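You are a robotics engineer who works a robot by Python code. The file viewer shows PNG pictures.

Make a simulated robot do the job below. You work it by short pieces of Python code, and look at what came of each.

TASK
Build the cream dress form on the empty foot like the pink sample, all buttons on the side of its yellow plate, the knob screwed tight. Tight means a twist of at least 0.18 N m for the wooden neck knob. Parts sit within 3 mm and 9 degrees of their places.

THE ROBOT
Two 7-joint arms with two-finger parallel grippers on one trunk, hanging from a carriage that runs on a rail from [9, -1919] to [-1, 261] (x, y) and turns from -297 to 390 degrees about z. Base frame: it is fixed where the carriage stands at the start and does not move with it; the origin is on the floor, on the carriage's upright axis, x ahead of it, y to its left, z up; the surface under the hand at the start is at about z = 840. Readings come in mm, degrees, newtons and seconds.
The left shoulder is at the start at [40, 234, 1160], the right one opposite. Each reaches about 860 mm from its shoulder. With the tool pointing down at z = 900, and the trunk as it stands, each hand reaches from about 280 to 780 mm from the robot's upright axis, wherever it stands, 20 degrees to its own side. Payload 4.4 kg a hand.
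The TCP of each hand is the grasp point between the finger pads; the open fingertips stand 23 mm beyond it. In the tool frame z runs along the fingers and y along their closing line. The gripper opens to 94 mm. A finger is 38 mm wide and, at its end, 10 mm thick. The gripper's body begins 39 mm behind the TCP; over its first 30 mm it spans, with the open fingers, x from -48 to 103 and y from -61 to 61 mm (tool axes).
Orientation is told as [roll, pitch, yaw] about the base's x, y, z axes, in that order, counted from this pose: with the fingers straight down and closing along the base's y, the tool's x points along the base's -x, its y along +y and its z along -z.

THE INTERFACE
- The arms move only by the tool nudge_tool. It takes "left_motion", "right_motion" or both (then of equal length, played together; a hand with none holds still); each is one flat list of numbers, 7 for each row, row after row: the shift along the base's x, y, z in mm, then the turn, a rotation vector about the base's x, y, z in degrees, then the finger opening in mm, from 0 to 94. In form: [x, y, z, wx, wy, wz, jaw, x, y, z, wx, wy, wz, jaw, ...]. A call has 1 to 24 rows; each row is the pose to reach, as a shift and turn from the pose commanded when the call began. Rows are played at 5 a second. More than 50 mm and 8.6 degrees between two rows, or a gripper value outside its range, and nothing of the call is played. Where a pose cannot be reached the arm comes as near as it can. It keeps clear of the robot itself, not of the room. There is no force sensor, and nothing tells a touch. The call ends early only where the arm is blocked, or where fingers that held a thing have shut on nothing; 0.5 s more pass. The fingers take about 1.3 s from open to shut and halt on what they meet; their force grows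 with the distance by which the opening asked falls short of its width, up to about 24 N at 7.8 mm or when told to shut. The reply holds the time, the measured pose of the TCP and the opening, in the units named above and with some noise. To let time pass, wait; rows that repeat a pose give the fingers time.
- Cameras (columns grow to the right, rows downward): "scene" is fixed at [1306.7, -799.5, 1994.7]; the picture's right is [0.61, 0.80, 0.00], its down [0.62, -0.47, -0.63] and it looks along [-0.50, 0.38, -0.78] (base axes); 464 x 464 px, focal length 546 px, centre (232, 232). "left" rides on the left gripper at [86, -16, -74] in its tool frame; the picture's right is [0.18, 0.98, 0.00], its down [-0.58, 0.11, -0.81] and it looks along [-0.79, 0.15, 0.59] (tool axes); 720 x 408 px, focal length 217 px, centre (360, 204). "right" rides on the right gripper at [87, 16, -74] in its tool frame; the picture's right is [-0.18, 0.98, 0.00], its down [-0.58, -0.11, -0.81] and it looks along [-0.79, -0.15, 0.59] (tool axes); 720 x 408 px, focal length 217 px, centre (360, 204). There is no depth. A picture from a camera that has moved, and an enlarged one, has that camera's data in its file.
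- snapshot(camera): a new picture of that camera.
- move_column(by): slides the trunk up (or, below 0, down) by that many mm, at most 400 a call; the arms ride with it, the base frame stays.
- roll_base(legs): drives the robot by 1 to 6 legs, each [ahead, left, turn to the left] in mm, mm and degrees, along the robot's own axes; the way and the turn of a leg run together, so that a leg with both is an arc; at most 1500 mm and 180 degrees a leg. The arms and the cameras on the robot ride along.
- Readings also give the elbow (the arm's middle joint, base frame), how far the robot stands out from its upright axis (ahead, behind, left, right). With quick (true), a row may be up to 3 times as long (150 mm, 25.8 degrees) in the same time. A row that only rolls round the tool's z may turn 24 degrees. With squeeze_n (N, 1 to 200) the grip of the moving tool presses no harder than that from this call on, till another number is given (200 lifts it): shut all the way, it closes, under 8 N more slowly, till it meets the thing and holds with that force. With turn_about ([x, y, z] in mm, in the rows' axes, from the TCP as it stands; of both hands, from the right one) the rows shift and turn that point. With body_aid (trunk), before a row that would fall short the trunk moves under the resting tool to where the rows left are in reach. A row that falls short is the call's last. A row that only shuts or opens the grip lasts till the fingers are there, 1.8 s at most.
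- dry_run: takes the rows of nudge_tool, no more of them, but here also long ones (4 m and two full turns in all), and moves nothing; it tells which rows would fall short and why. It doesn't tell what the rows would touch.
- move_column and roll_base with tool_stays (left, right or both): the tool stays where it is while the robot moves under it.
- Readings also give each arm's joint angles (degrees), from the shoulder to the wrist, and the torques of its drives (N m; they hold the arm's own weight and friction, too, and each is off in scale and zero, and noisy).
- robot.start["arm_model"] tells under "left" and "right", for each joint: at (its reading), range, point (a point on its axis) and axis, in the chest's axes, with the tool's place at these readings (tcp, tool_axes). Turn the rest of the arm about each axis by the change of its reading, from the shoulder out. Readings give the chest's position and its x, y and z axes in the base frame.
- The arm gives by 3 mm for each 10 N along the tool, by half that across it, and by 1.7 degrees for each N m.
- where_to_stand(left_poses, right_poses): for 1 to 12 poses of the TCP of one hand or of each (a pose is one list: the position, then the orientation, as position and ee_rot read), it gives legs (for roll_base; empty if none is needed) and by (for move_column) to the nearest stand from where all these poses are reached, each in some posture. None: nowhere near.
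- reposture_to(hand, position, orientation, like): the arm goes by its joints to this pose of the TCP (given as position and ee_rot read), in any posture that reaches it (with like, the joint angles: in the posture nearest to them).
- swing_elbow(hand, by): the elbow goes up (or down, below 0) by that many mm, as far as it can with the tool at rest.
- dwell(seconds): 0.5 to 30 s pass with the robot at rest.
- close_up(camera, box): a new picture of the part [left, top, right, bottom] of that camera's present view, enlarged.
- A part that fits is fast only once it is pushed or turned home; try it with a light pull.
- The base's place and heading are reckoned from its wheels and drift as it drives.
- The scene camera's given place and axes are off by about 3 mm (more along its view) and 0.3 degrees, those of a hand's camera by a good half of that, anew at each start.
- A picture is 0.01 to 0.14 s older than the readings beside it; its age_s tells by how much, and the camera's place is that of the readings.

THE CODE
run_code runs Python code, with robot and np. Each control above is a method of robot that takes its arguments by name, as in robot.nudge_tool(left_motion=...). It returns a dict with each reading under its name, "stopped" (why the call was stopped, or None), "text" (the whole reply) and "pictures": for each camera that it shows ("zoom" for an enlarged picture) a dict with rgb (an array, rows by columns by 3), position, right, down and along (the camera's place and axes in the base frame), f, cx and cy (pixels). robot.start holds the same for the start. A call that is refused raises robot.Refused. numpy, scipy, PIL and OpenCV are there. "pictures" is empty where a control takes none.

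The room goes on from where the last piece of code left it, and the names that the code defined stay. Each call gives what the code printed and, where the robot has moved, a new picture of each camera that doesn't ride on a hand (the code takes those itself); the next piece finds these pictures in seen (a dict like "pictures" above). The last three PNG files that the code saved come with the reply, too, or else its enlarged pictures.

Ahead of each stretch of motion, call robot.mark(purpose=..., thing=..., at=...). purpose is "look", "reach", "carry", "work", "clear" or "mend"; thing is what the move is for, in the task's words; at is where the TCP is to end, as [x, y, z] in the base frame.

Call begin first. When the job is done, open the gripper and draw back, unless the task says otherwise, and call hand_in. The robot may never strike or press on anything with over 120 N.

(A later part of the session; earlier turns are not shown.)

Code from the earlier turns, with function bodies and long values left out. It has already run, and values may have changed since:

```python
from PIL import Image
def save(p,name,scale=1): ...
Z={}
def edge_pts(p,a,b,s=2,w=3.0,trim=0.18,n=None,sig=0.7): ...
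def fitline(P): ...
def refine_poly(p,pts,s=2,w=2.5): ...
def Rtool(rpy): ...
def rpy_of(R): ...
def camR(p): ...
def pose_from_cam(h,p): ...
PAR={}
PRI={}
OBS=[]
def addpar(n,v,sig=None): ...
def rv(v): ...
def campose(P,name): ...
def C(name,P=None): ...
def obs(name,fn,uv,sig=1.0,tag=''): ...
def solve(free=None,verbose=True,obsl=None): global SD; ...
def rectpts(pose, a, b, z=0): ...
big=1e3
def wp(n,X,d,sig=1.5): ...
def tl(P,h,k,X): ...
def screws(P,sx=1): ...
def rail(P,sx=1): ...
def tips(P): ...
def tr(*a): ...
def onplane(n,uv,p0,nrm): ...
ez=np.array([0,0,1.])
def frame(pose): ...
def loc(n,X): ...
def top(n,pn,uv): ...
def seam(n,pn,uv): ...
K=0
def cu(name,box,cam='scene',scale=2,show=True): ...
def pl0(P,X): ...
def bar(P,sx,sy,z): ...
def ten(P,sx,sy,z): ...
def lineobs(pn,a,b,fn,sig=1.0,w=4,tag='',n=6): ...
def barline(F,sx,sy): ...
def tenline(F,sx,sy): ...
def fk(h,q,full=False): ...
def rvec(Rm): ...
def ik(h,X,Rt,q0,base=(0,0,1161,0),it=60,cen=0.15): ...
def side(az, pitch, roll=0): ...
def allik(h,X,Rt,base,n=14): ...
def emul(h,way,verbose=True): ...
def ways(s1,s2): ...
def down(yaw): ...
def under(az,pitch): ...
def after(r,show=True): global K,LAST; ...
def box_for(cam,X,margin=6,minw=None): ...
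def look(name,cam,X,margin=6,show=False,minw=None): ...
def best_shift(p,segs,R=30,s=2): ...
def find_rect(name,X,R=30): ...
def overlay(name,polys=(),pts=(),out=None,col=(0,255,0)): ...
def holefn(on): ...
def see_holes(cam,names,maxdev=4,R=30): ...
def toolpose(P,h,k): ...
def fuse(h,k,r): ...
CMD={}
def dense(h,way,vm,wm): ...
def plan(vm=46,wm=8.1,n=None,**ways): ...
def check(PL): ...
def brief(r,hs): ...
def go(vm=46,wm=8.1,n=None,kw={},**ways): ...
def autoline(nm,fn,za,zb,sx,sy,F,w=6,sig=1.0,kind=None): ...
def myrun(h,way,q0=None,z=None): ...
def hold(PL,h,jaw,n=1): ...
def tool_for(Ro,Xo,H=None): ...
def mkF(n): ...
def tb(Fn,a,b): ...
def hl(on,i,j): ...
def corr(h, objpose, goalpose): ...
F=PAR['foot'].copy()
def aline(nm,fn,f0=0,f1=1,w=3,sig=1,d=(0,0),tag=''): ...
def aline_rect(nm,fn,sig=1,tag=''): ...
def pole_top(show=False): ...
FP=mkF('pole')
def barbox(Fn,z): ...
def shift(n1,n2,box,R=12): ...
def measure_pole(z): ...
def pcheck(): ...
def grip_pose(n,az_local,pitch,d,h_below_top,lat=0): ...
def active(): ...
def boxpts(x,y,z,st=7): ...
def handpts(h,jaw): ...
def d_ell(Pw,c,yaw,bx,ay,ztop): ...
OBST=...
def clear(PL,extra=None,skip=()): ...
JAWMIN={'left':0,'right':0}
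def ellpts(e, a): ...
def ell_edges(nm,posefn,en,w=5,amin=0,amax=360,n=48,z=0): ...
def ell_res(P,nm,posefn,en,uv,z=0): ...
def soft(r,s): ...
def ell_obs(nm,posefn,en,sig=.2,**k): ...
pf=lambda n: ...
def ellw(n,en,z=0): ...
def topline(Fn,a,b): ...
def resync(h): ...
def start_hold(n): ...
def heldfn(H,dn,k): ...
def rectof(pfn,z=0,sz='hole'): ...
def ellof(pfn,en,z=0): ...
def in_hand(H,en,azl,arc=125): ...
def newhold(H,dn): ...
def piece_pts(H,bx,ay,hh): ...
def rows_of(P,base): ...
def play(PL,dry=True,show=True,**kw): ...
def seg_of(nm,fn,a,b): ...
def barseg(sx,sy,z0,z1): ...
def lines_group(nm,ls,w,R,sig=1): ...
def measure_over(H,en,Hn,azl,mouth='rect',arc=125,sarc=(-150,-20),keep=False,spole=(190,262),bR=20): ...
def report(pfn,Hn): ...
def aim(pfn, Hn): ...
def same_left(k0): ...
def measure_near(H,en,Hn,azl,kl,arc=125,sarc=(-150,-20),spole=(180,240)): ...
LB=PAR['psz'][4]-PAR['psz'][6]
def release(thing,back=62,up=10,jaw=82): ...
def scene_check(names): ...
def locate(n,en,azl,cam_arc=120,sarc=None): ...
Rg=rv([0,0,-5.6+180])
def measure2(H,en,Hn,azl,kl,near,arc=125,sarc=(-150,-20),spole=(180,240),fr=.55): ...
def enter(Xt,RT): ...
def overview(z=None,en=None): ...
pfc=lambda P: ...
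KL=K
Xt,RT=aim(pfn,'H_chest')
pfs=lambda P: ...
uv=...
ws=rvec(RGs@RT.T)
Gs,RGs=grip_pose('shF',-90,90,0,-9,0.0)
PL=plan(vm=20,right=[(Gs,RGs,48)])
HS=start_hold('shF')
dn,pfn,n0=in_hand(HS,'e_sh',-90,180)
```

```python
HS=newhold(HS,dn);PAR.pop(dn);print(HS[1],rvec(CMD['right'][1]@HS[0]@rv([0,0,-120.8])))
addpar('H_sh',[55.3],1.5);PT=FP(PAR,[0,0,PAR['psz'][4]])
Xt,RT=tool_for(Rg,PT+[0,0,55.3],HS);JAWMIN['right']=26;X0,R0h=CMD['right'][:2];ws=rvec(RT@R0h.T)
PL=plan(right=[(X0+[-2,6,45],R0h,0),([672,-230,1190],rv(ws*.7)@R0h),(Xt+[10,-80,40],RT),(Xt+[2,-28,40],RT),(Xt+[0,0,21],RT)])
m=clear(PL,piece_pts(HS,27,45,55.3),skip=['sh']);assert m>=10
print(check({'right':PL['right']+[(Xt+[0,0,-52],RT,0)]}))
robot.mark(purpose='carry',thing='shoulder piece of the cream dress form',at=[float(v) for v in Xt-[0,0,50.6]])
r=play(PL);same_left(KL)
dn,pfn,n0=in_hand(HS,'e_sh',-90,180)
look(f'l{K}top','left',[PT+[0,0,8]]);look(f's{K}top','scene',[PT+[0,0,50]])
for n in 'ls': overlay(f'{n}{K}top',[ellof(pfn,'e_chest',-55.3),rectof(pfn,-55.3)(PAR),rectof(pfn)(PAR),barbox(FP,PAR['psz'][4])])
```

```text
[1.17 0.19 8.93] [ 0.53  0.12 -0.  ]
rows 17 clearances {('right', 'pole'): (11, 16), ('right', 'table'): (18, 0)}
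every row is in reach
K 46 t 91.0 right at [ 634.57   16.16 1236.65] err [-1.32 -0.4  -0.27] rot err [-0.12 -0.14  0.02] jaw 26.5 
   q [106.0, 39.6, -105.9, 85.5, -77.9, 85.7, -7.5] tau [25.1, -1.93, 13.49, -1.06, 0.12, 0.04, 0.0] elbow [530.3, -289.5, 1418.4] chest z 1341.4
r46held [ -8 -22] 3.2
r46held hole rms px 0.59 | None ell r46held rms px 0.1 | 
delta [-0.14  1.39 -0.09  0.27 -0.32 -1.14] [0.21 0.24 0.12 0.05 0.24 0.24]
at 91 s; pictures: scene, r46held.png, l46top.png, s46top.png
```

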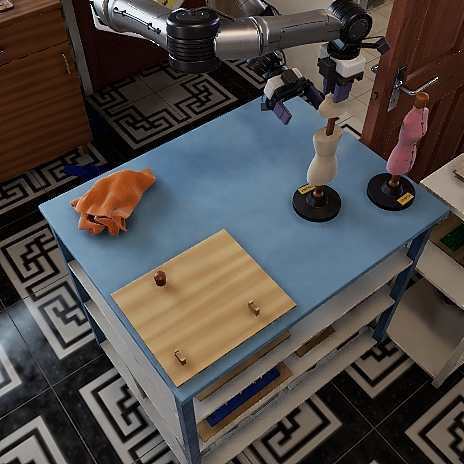

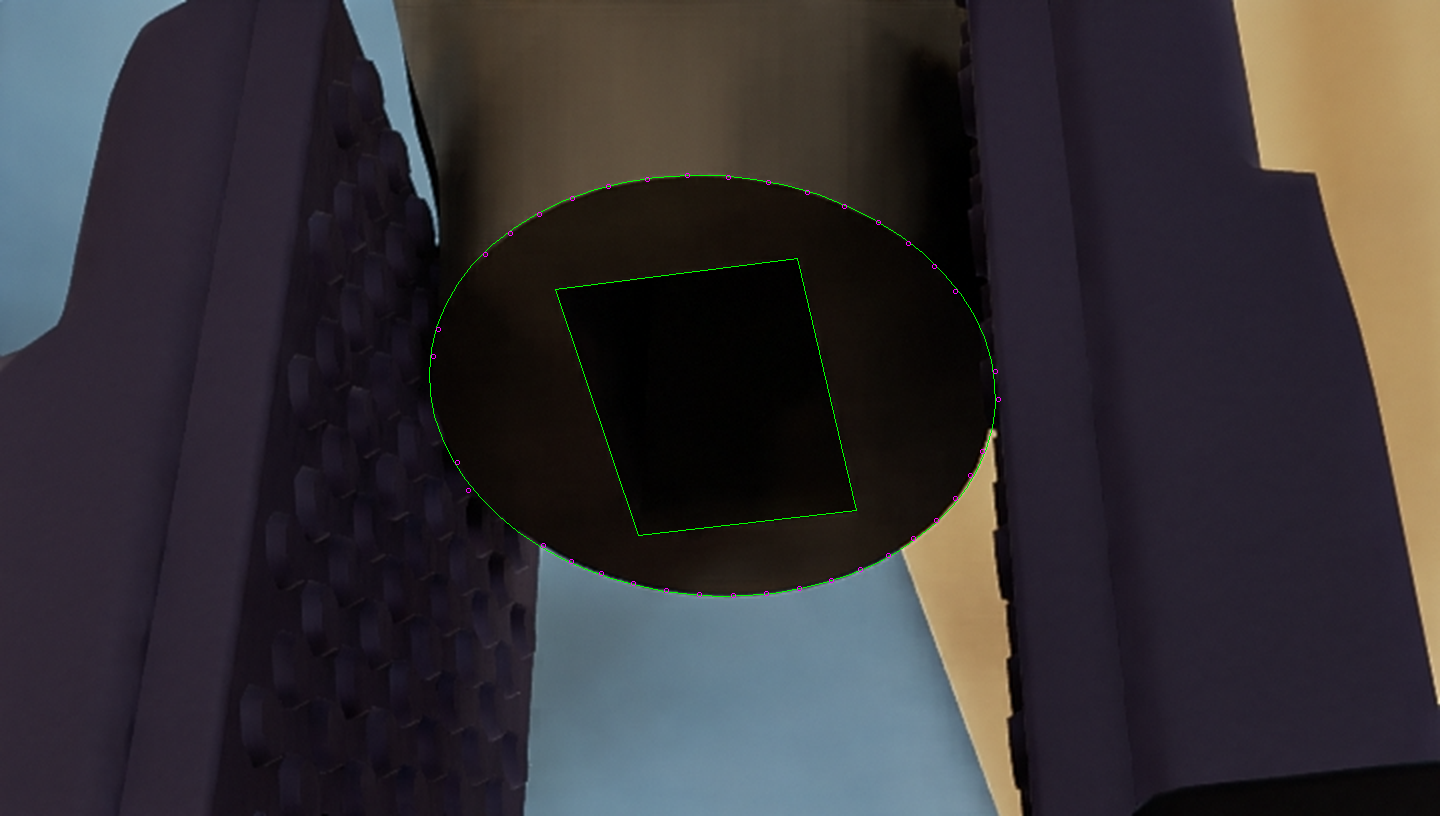

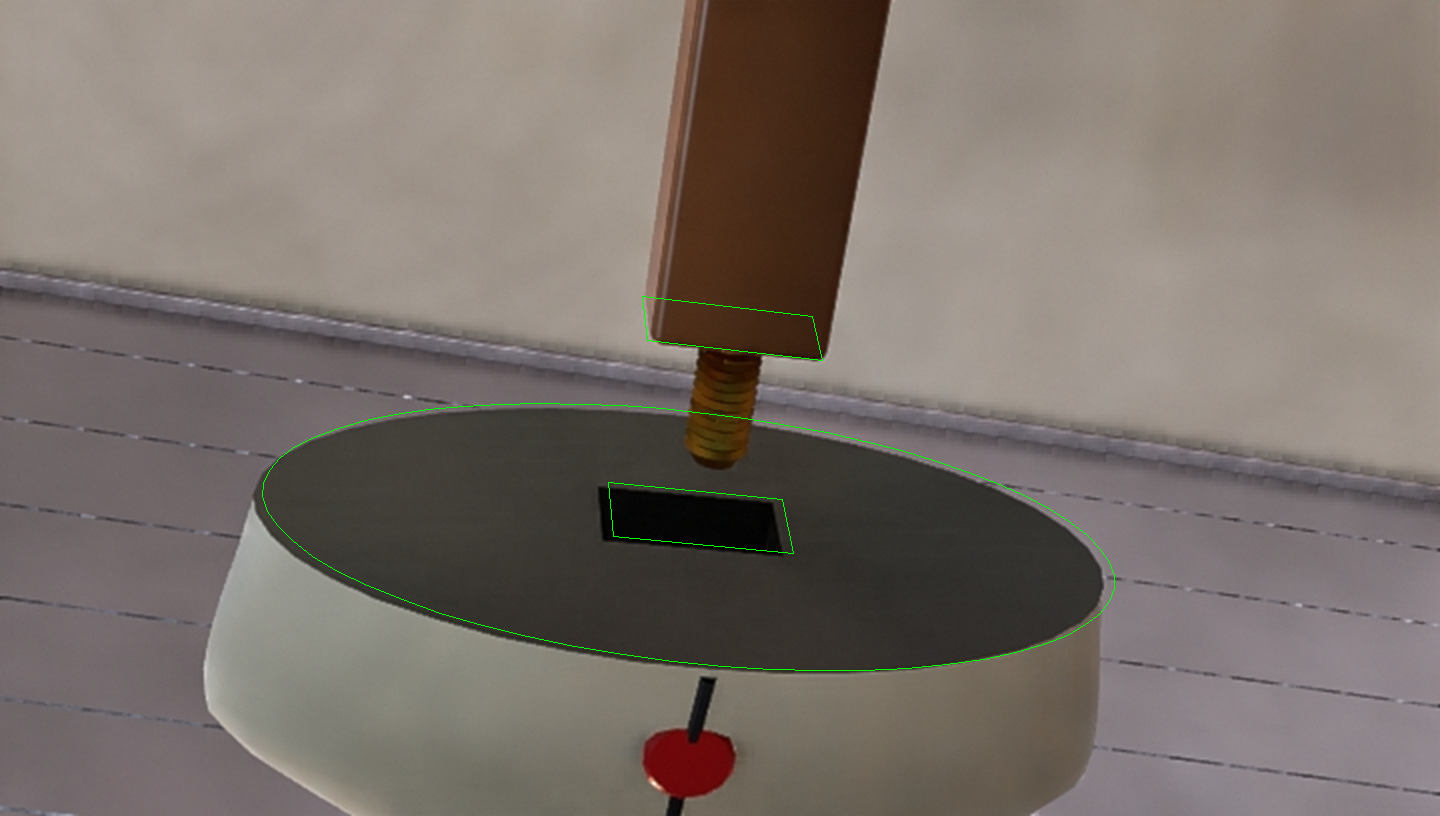

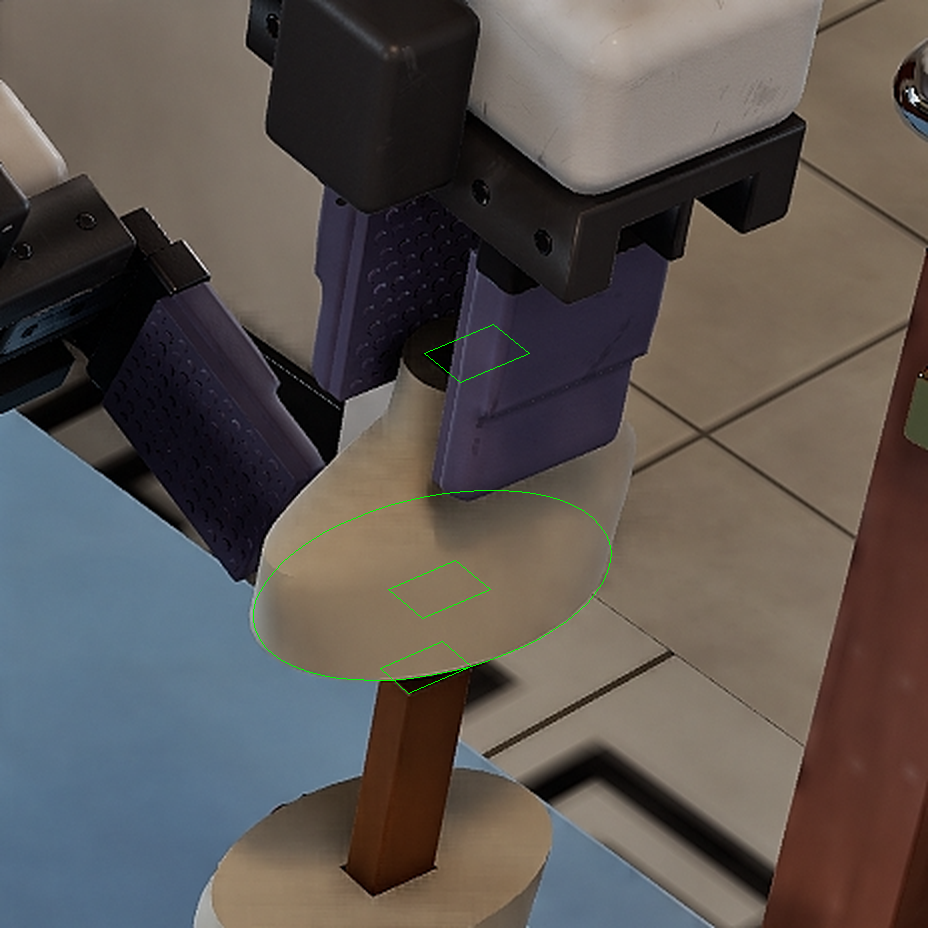

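```python
def measure_sh(H,near):
    same_left(KL);PAR[('n','right',K)]=np.zeros(6);PRI[('n','right',K)][1][:3]=.12
    dn,pfn,n0=in_hand(H,'e_sh',-90,180);l,s=f'l{K}top',f's{K}top';Hn='H_sh'
    OBS[n0]=OBS[n0][:3]+(1.6,'hole')
    look(l,'left',[PT+[0,0,8]]);look(s,'scene',[PT+[0,0,50]])
    ze=284 if near else 296
    lines_group(l,[(barseg(1,-1,268,ze),0,1),(barseg(-1,1,268,ze),0,1),(topline(FP,(-1,-1),(-1,1)),0.03,.3),(topline(FP,(-1,-1),(-1,1)),.68,.97)],2.5,3 if near else 8,1.2)
    solve([('n','left',K)],False,OBS[-4:]);fr_=[dn,('n','left',K),('n','right',K),Hn]
    bot=rectof(pfn,lambda P:-P[Hn][0])
    def pb(P):
        Rr,c=pfn(P);return Rr,c-Rr[:,2]*P[Hn][0]
    if near: lines_group(l,[(lambda P:bot(P)[[2,3]],0.02,.28),(lambda P:bot(P)[[2,3]],0.7,.98),(lambda P:bot(P)[[2,1]],0.03,.95),(lambda P:bot(P)[[3,0]],0.03,.35)],2,5)
    else:
        q,d,dev=find_rect(l,bot(PAR),20);print('mouth',d,round(dev,1));obs(l,bot,q,1,'mouth')
    solve(fr_,False,OBS[n0:])
    uvl=ell_obs(l,pb,'e_chest',sig=.3,w=3,amin=-145,amax=145,n=36)
    uv=ell_obs(s,pb,'e_chest',sig=.25,w=4,amin=85,amax=200,n=24)
    solve(fr_,True,OBS[n0:])
    overlay(l,[bot(PAR),barbox(FP,PAR['psz'][4])],uvl);overlay(s,[ellof(pb,'e_chest')]+[barseg(a,a,250,280)(PAR) for a in(1,-1)],uv)
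    report(pfn,Hn);print(PAR[dn],'n left',PAR[('n','left',K)],'tool-cmd',toolpose(PAR,'right',K)[1]-CMD['right'][0]);return dn,pfn,n0
del OBS[n0:]
dn,pfn,n0=measure_sh(HS,False);KL=K
HS=newhold(HS,dn);Xn,RT=aim(pfn,'H_sh');print(Xn-Xt);assert np.abs(Xn-Xt).max()<3;Xt=Xn;del OBS[n0:];PAR.pop(dn)
PRI['H_sh']=(PAR['H_sh'].copy(),np.array([.15]))
r=play({'right':[(Xt+[0,0,z],RT,0) for z in [16,7,2]]})
dn,pfn,n0=measure_sh(HS,True);print(aim(pfn,'H_sh')[0]-Xt)
```

```text
r46held [ -8 -22] 3.2
r46held hole rms px 0.63 | None ell r46held rms px 0.1 | 
delta [-0.06  1.29 -0.05  0.29 -0.21 -1.24] [0.21 0.23 0.12 0.05 0.23 0.23]
l46top lines shift [2 2]
mouth [-10   2] 0.8
r46held hole rms px 1.11 | None ell r46held rms px 0.07 | l46top line rms px 0.4 | l46top line rms px 0.55 | l46top line rms px 0.65 | l46top line rms px 0.16 | l46top mouth rms px 0.33 | None ell l46top rms px 0.09 | None ell s46top rms px 0.07 | 
H [54.45] mouth - pole top (pole axes) [ 0.08 -1.24 20.06] rot [-0.39 -1.72 -0.28]
[ 0.16  1.56 -0.03  0.38  0.23 -1.69] n left [ 0.   -0.   -0.   -0.28 -0.14 -0.22] tool-cmd [-1.31 -0.6  -0.13]
[2.   0.74 0.93]
K 47 t 91.9 right at [ 636.04   17.06 1217.76] err [-1.85 -0.24 -1.09] rot err [ 0.25 -0.14 -0.13] jaw 26.5 
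   q [103.8, 39.9, -105.7, 84.8, -77.6, 84.1, -8.3] tau [24.42, -2.36, 13.06, -0.97, -0.09, -0.1, -0.01] elbow [532.6, -290.3, 1405.4] chest z 1341.4
r47held [0 0] 1.6
r47held hole rms px 0.63 | None ell r47held rms px 0.11 | 
delta [-0.22 -0.29  0.01 -0.13 -0.46  0.47] [0.21 0.24 0.12 0.05 0.23 0.23]
l47top lines shift [-4  0]
l47top lines shift [-10 -10]
r47held hole rms px 1.27 | None ell r47held rms px 0.1 | l47top line rms px 0.15 | l47top line rms px 1.15 | l47top line rms px 1.7 | l47top line rms px 0.97 | l47top line rms px 0.65 | l47top line rms px 0.72 | l47top line rms px 3.73 | l47top line rms px 1.1 | None ell l47top rms px 0.2 | None ell s47top rms px 0.12 | 
H [54.44] mouth - pole top (pole axes) [-0.69  0.4   0.91] rot [ 0.09 -0.15 -0.09]
[ 0.18  0.21  0.26 -0.    0.13 -0.13] n left [-0.05 -0.01 -0.   -0.29  0.3  -0.12] tool-cmd [-2.14 -0.23 -1.06]
[ 0.88 -0.29  1.08]
at 92 s; pictures: scene, r47held.png, l47top.png, s47top.png
```

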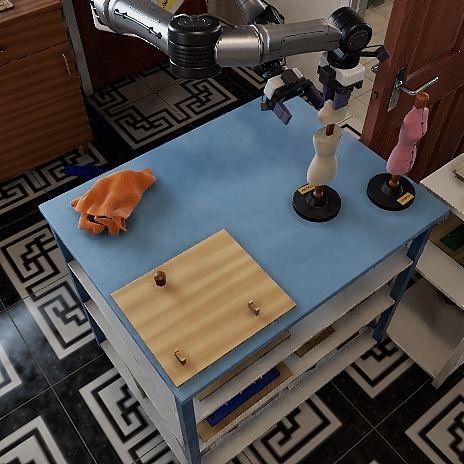

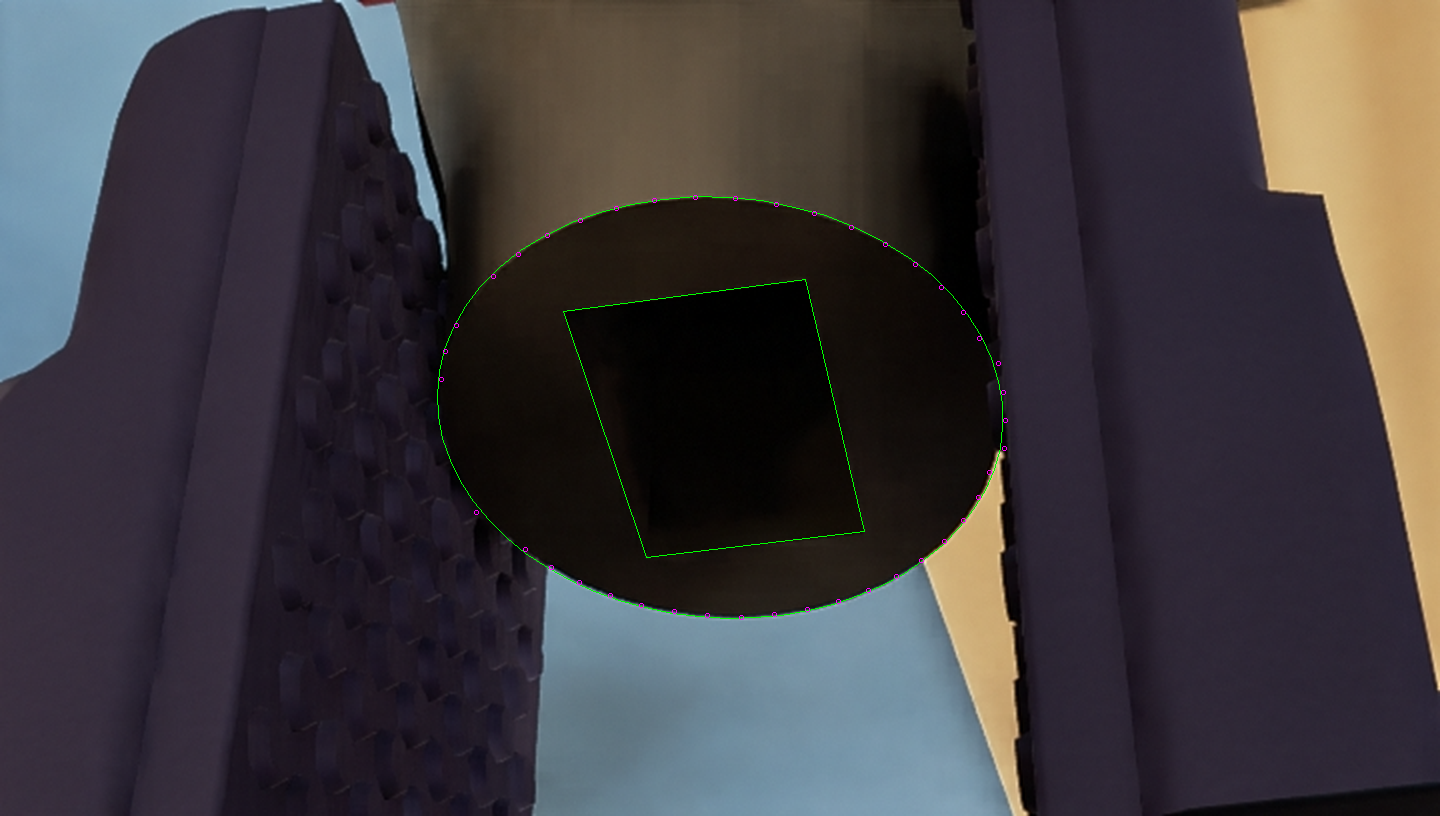

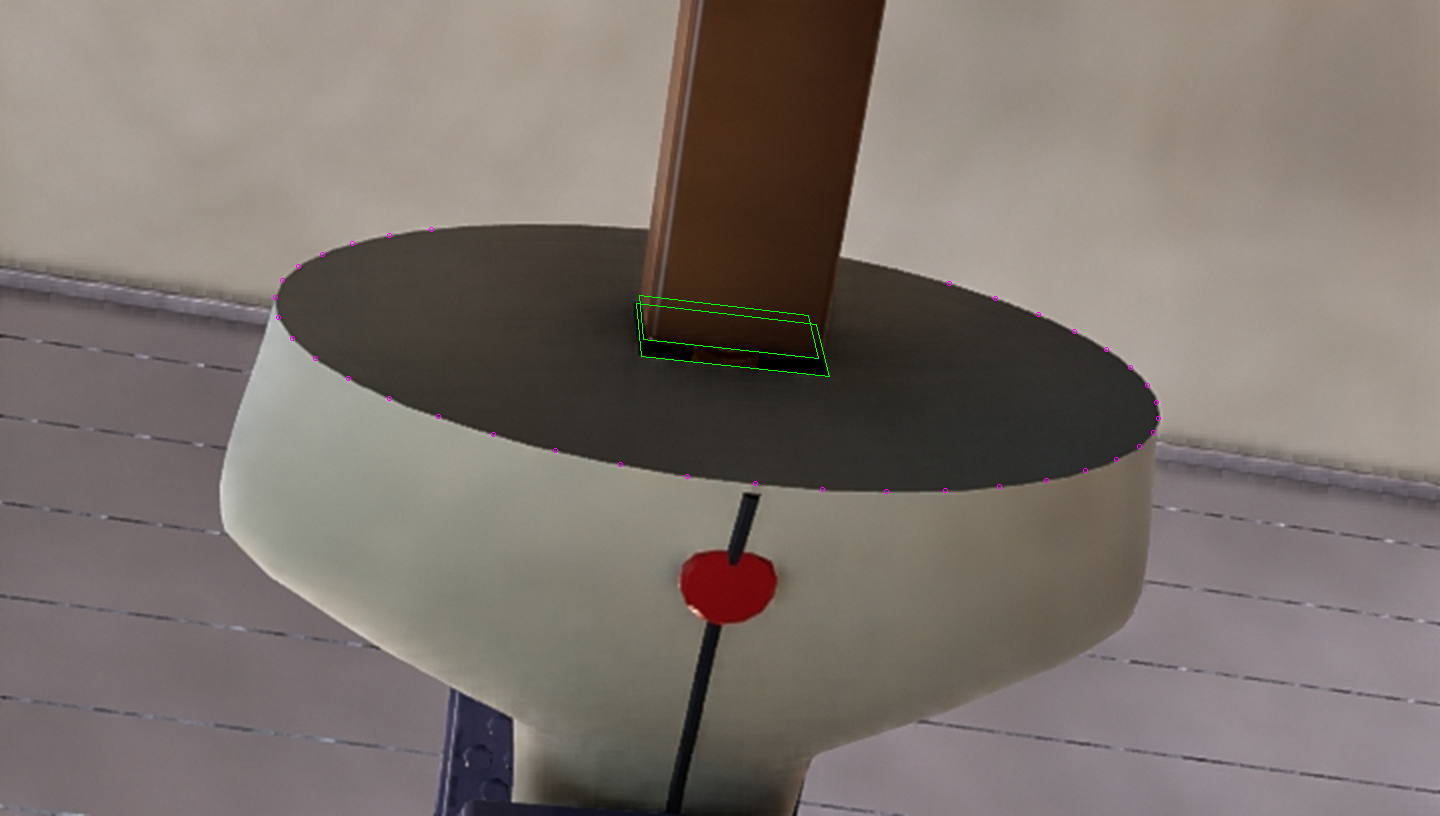

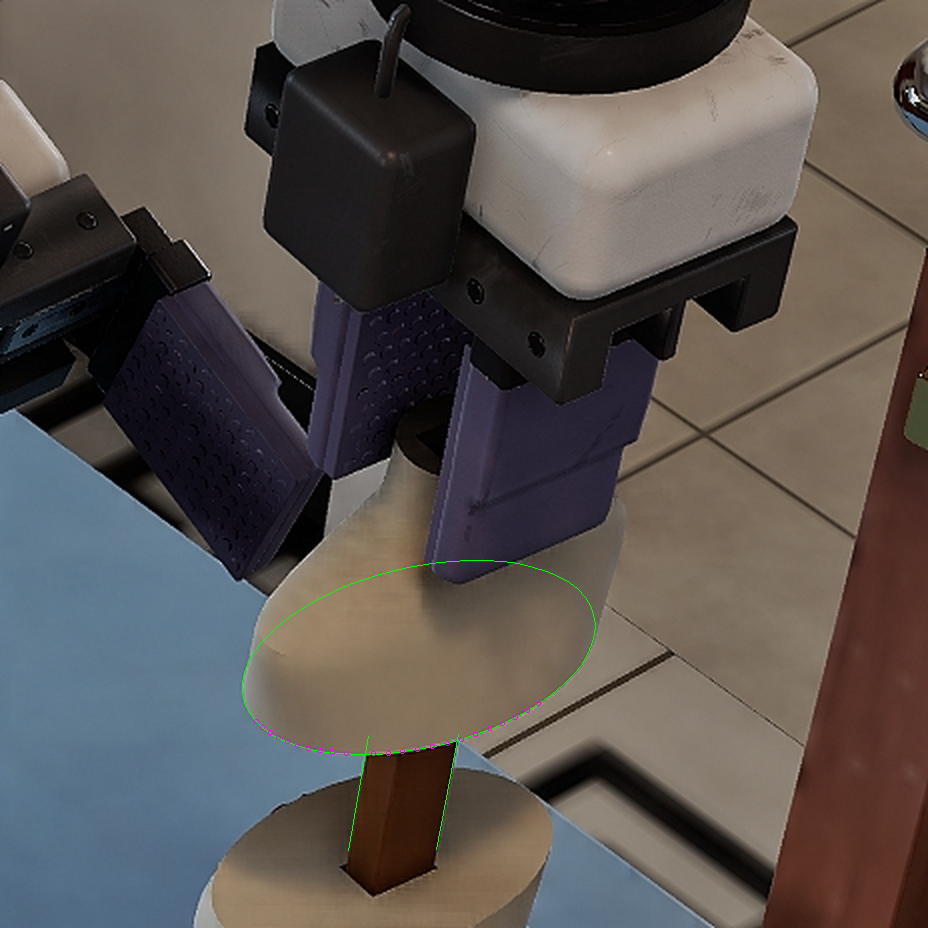

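```python
def crop(name,box,out,k=4,gain=1):
    im=Image.fromarray(np.clip(np.asarray(Z[name]['rgb']).astype(float)*gain,0,255).astype(np.uint8));im=im.crop([int(v/2) for v in box]);im.resize((im.width*2*k,im.height*2*k),Image.BICUBIC).save(out)
crop('l47top',[600,240,860,420],'c1.png',4,2);crop('l46top',[600,240,860,420],'c2.png',4,1.3)
for o in OBS[n0:]:
    if o[0]=='l47top': print(o[2].ravel())
print(Z['l47top']['cx'],Z['l47top']['cy'],Z['l46top']['cx'],Z['l46top']['cy'])
print(shift('s46top','s47top',[330,800,460,900]))
```

```text
[681.57  -5.32 660.97 144.21]
[875.64  56.4  848.48 206.86]
[652.99 342.36 692.68 347.21]
[767.16 354.75 809.86 359.25]
[651.67 356.81 692.48 361.69]
[779.12 371.25 823.15 375.84]
[640.29 350.58 642.32 308.73]
[828.11 374.86 824.52 360.5 ]
439.8 371.4 440.4 372.0
(array([ 0.02, -0.  ]), 0.97)
at 92 s; pictures: c1.png, c2.png
```

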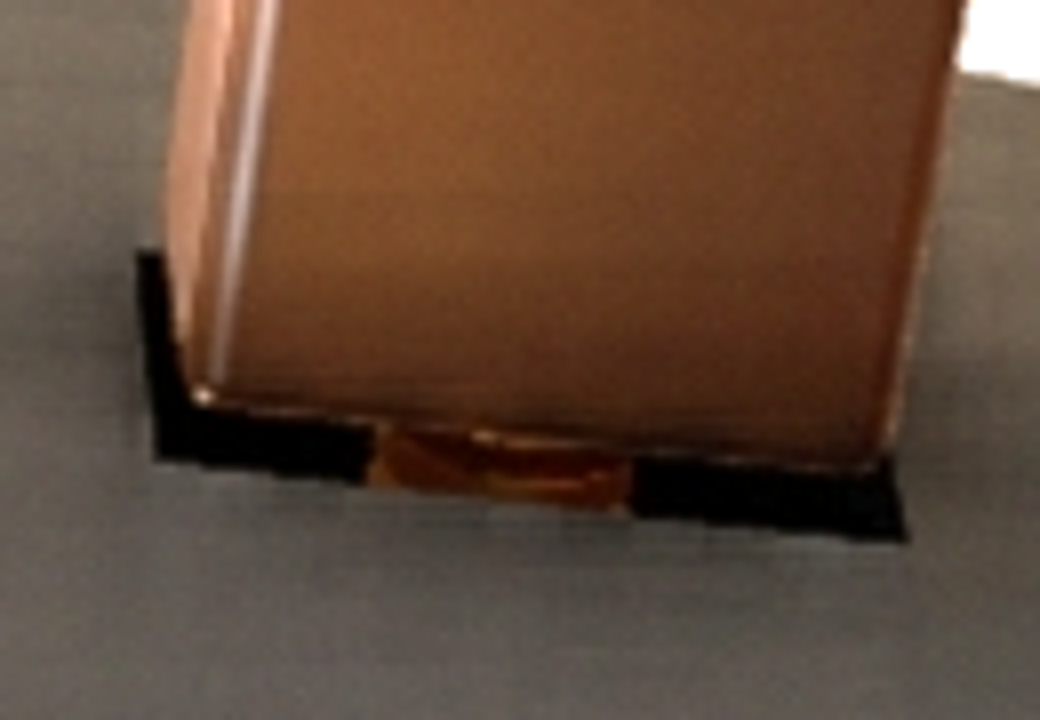

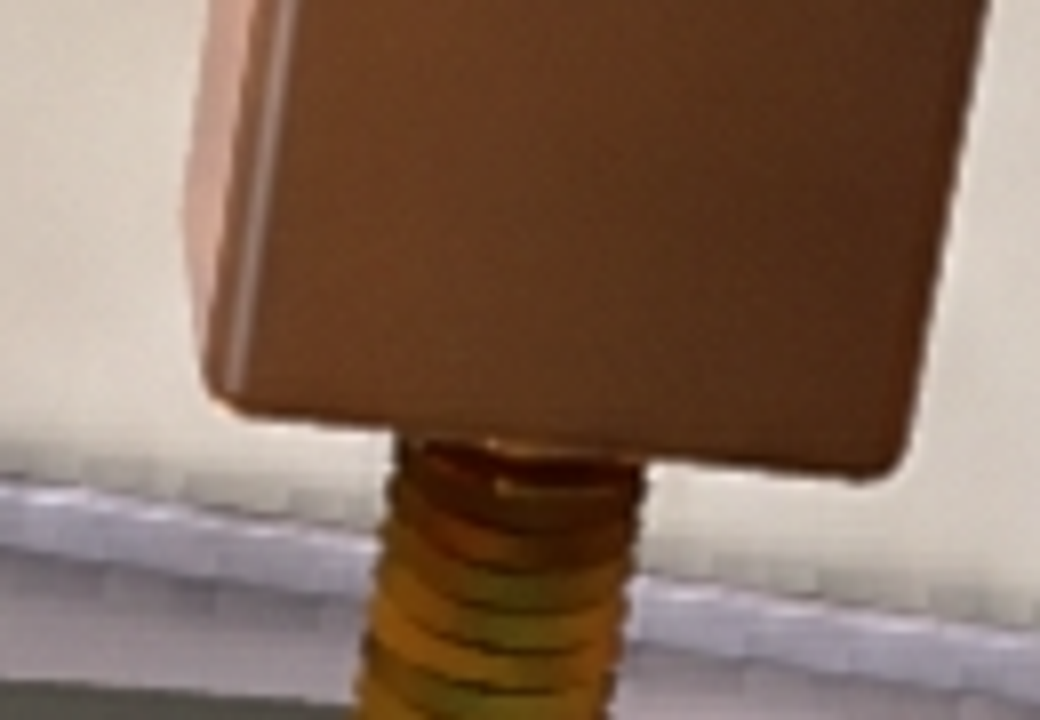

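```python
keep=[o for o in OBS[n0:] if o[0]!='l47top']+[o for o in OBS[n0:] if o[0]=='l47top'][:2];del OBS[n0:];OBS+=keep
bot=rectof(pfn,lambda P:-P['H_sh'][0])
obs('l47top',lambda P:bot(P)[[1,2,3]],[(633.5,302.5),(639,354.8),(827.8,376.2)],1,'mouth');obs('l47top',topline(FP,(-1,-1),(-1,1)),[(650,342),(817.5,359.5)],1,'line')
solve([dn,('n','left',K),('n','right',K),'H_sh'],True,OBS[n0:]);report(pfn,'H_sh')
Xn,RT=aim(pfn,'H_sh');print(Xn-Xt);assert np.abs(Xn-Xt).max()<1.5;Xt=Xn;del OBS[n0:];PAR.pop(dn);KL=K
ok=enter(Xt,RT)
```

```text
r47held hole rms px 1.25 | None ell r47held rms px 0.1 | None ell l47top rms px 0.12 | None ell s47top rms px 0.14 | l47top line rms px 0.18 | l47top line rms px 1.23 | l47top mouth rms px 0.98 | l47top line rms px 2.02 | 
H [54.44] mouth - pole top (pole axes) [-0.59  0.2   1.04] rot [ 0.12 -0.13 -0.32]
[ 0.79 -0.03  0.96]
K 48 t 92.7 right at [ 636.79   17.14 1214.36] err [-1.88 -0.12 -0.45] rot err [ 0.03 -0.02 -0.1 ] jaw 26.5 
   q [103.4, 39.5, -105.8, 84.2, -77.5, 84.3, -8.6] tau [24.91, -2.15, 12.94, -1.07, 0.07, -0.06, -0.06] elbow [531.8, -288.0, 1405.5] chest z 1341.4
torque change [ 0.49  0.21 -0.12 -0.1   0.16  0.04 -0.05]
at 93 s; pictures: scene, l48top.png
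```

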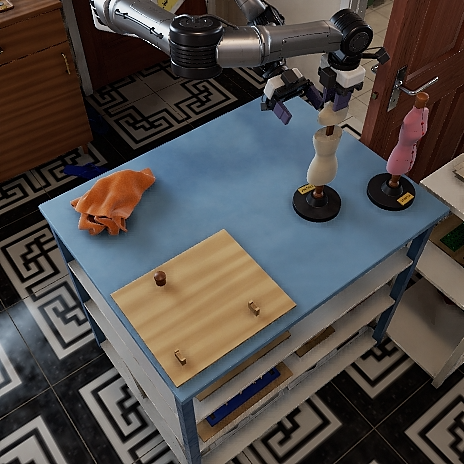

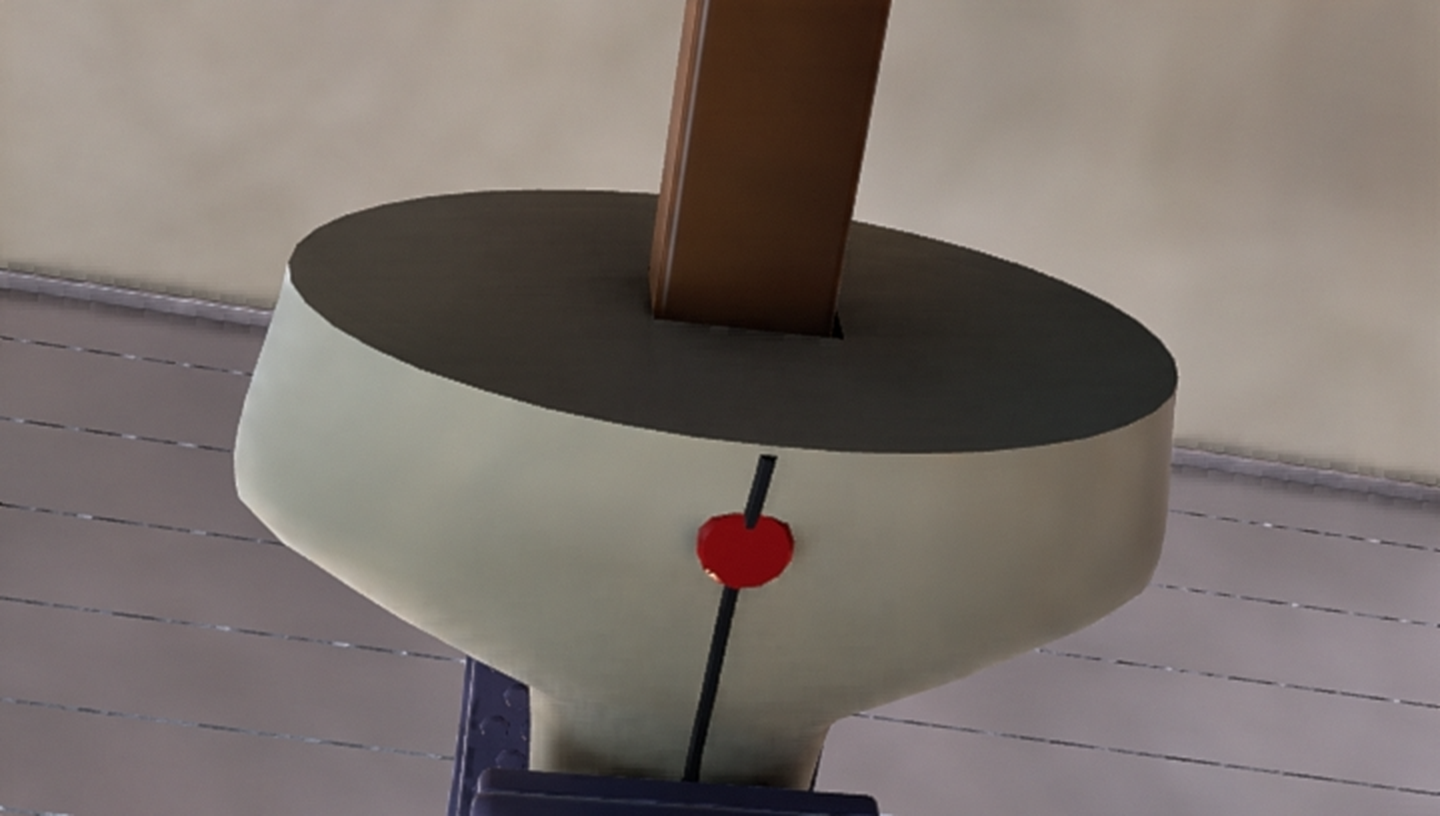

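```python
D=LB-150.3
PL=plan(vm=16,right=[(Xt+[0,0,-D+2],RT,0)]);PL['right'].append((Xt+[0,0,-D-2],RT,0))
r=play(PL);same_left(KL);save(Z[f'left{K}'],'l.png',2)
look(f's{K}knob','scene',[[598,-477,860]]);sk=f's{K}knob'
addpar('knob',[598,-477,846.5,0,0,0],[big,big,1,.01,.01,.01]);addpar('e_knob',[13.5,13.5,13.5,0],[3,3,3,.01])
ko=[]
for nm,uv in {'r18knob':[(986,435),(999,470),(1001,520),(988,566),(960,612),(915,647),(865,657),(835,648)],'b':[(262,196),(275,215),(300,222),(325,217),(341,203),(347,185)],'Rknob':[(546,108),(565,88),(598,81),(632,90),(652,112)]}.items():
    uv=np.array(uv,float);ko.append((None,lambda P,nm=nm,uv=uv:ell_res(P,nm,pf('knob'),'e_knob',uv),0,.2,nm))
ko.append((None,lambda P:P['e_knob'][:2]-P['e_knob'][2],0,.01,'round'))
solve(['knob','e_knob'],True,ko);print(PAR['knob'],PAR['e_knob'])
def circ(c,r,z,n=48): a=np.linspace(0,2*np.pi,n);return np.array(c[:3])+np.c_[r*np.cos(a),r*np.sin(a),z+0*a]
prof=[(PAR['e_knob'][0],0),(13.5,19),(15,22),(15,30),(13,34)]
overlay('r18knob',[circ(PAR['knob'],*p) for p in prof]);overlay(sk,[circ(PAR['knob'],*p) for p in prof])
```

```text
K 49 t 94.3 right at [ 635.98   17.62 1165.25] err [-2.69  0.36  0.16] rot err [ 0.02 -0.13 -0.2 ] jaw 26.5 
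   q [99.0, 39.5, -106.8, 84.4, -80.5, 80.0, -8.2] tau [23.3, -1.67, 11.91, 0.0, 0.0, -0.16, 0.08] elbow [534.3, -289.1, 1381.1] chest z 1341.4
None r18knob rms px 0.19 | None b rms px 0.15 | None Rknob rms px 0.26 | None round rms px 0.0 | 
[ 597.41 -477.66  847.67   -0.      0.      0.  ] [12.91 12.91 12.91 -0.  ]
at 94 s; pictures: scene, l.png, r18knob.png, s49knob.png
```

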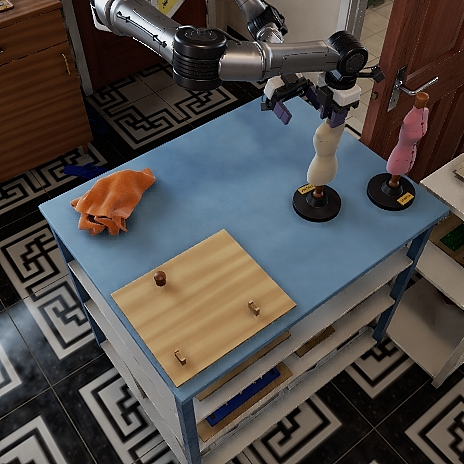

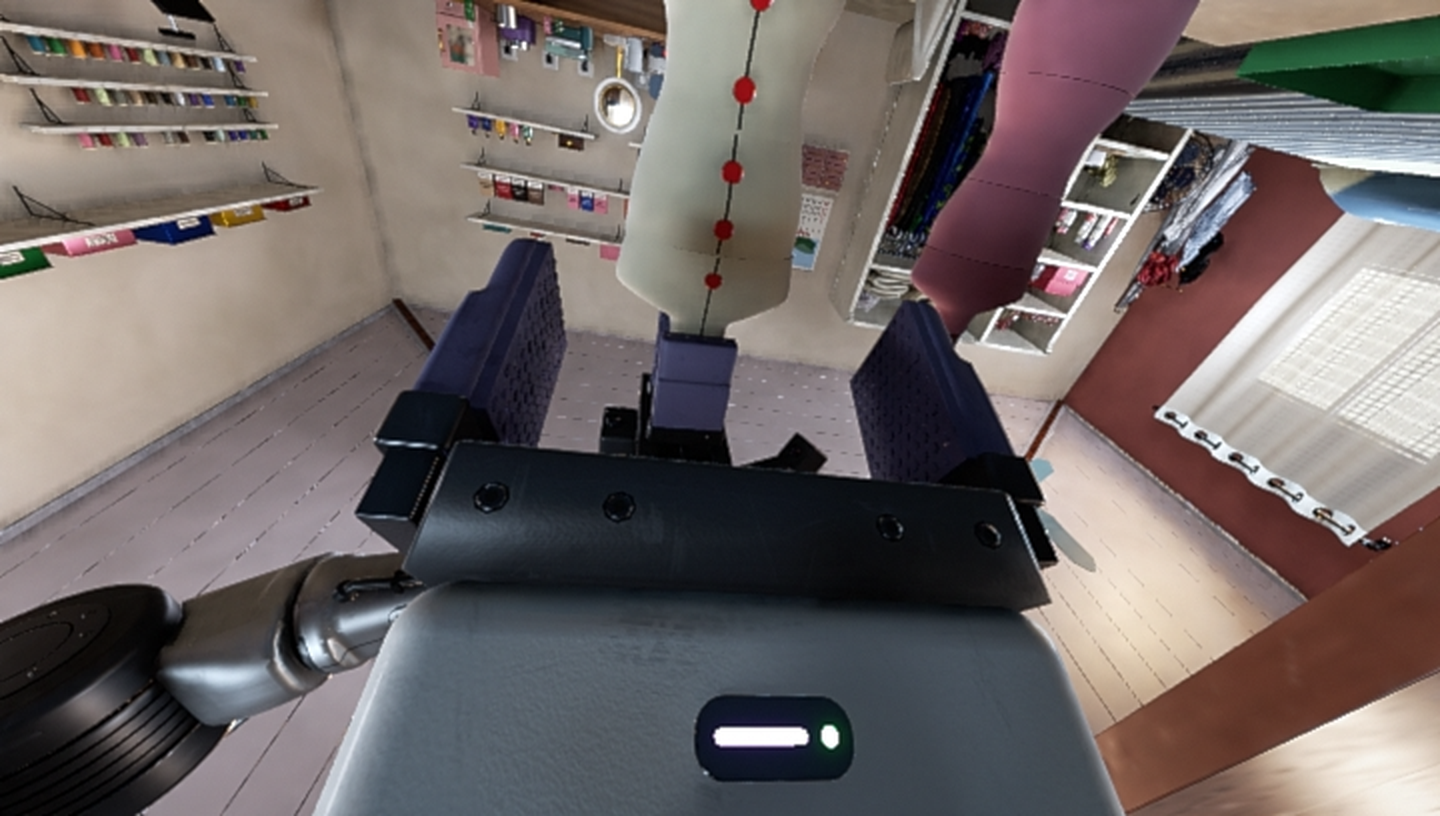

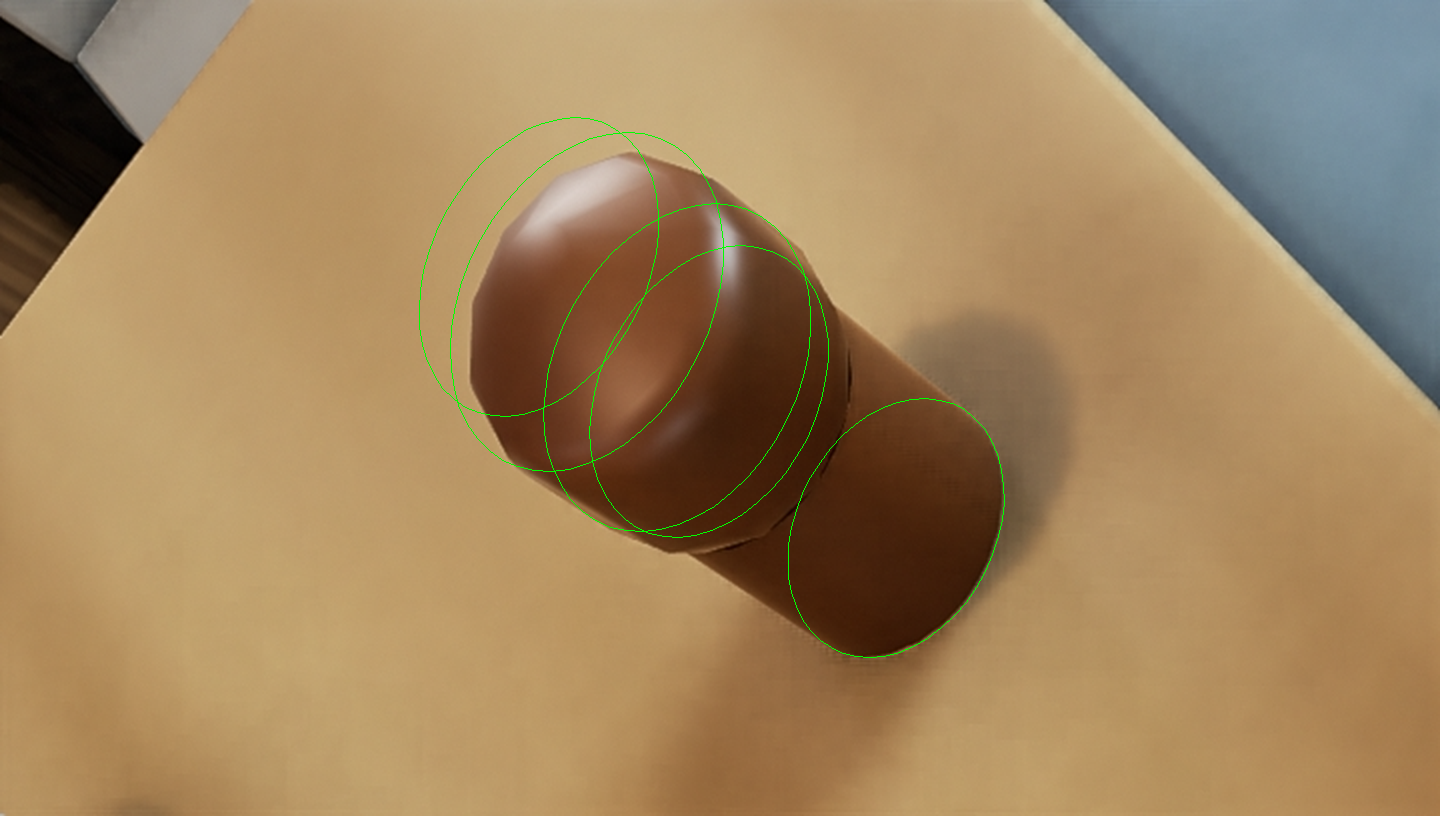

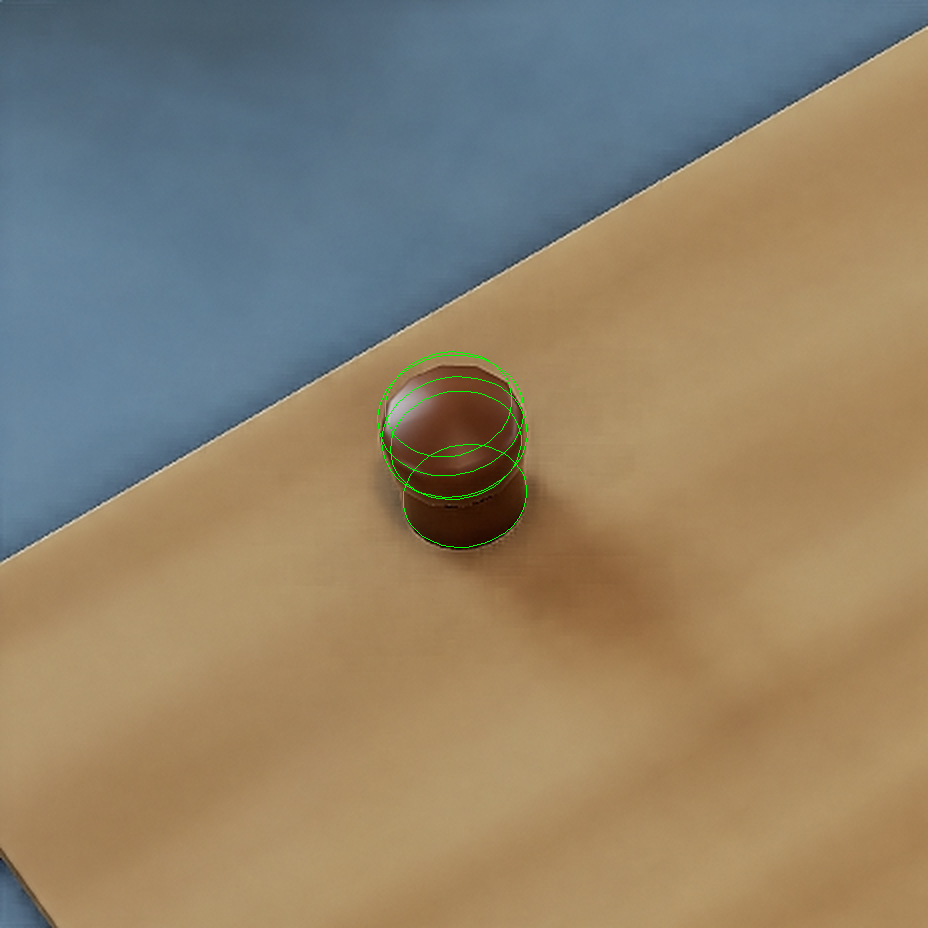

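```python
V=onplane('r18knob',[(632,151),(713,178),(471,382),(473,302),(512,462),(504,232),(560,174)],PAR['knob'][:3]+[0,0,28.3],ez)-PAR['knob'][:3]
print(np.hypot(V[:,0],V[:,1]),np.degrees(np.arctan2(V[:,1],V[:,0]))%30)
OBST.pop('sh');OBST['sh']=(F,-6,27,45,1135);OBST['neck']=(F,-6,14,15,1156);JAWMIN['right']=0
X0=CMD['right'][0].copy()
robot.mark(purpose='clear',thing='shoulder piece of the cream dress form',at=[float(v) for v in X0+[0,0,42]])
r=play({'right':[(X0+[0,0,1],RT,50),(X0+[0,0,15],RT,52),(X0+[0,-2,42],RT,54)]});same_left(KL)
look(f'r{K}neck','right',[PT+[0,0,5]],show=True);look(f'l{K}top','left',[PT+[0,0,8]],show=True);look(f's{K}top','scene',[PT+[0,0,0]],show=True)
```

```text
[14.88 14.97 15.1  15.97 14.72 16.14 15.81] [10.58  0.08 28.41  0.53  7.74  6.87 10.73]
K 50 t 96.4 right at [ 637.12   15.06 1205.87] err [-1.56 -0.21 -1.21] rot err [ 0.02 -0.06 -0.15] jaw 53.4 
   q [103.3, 39.7, -106.9, 84.7, -77.7, 83.1, -8.5] tau [24.8, -3.03, 12.7, -1.31, 0.09, 0.07, -0.02] elbow [529.0, -289.5, 1401.6] chest z 1341.1
at 96 s; pictures: scene, r50neck.png, l50top.png, s50top.png
```

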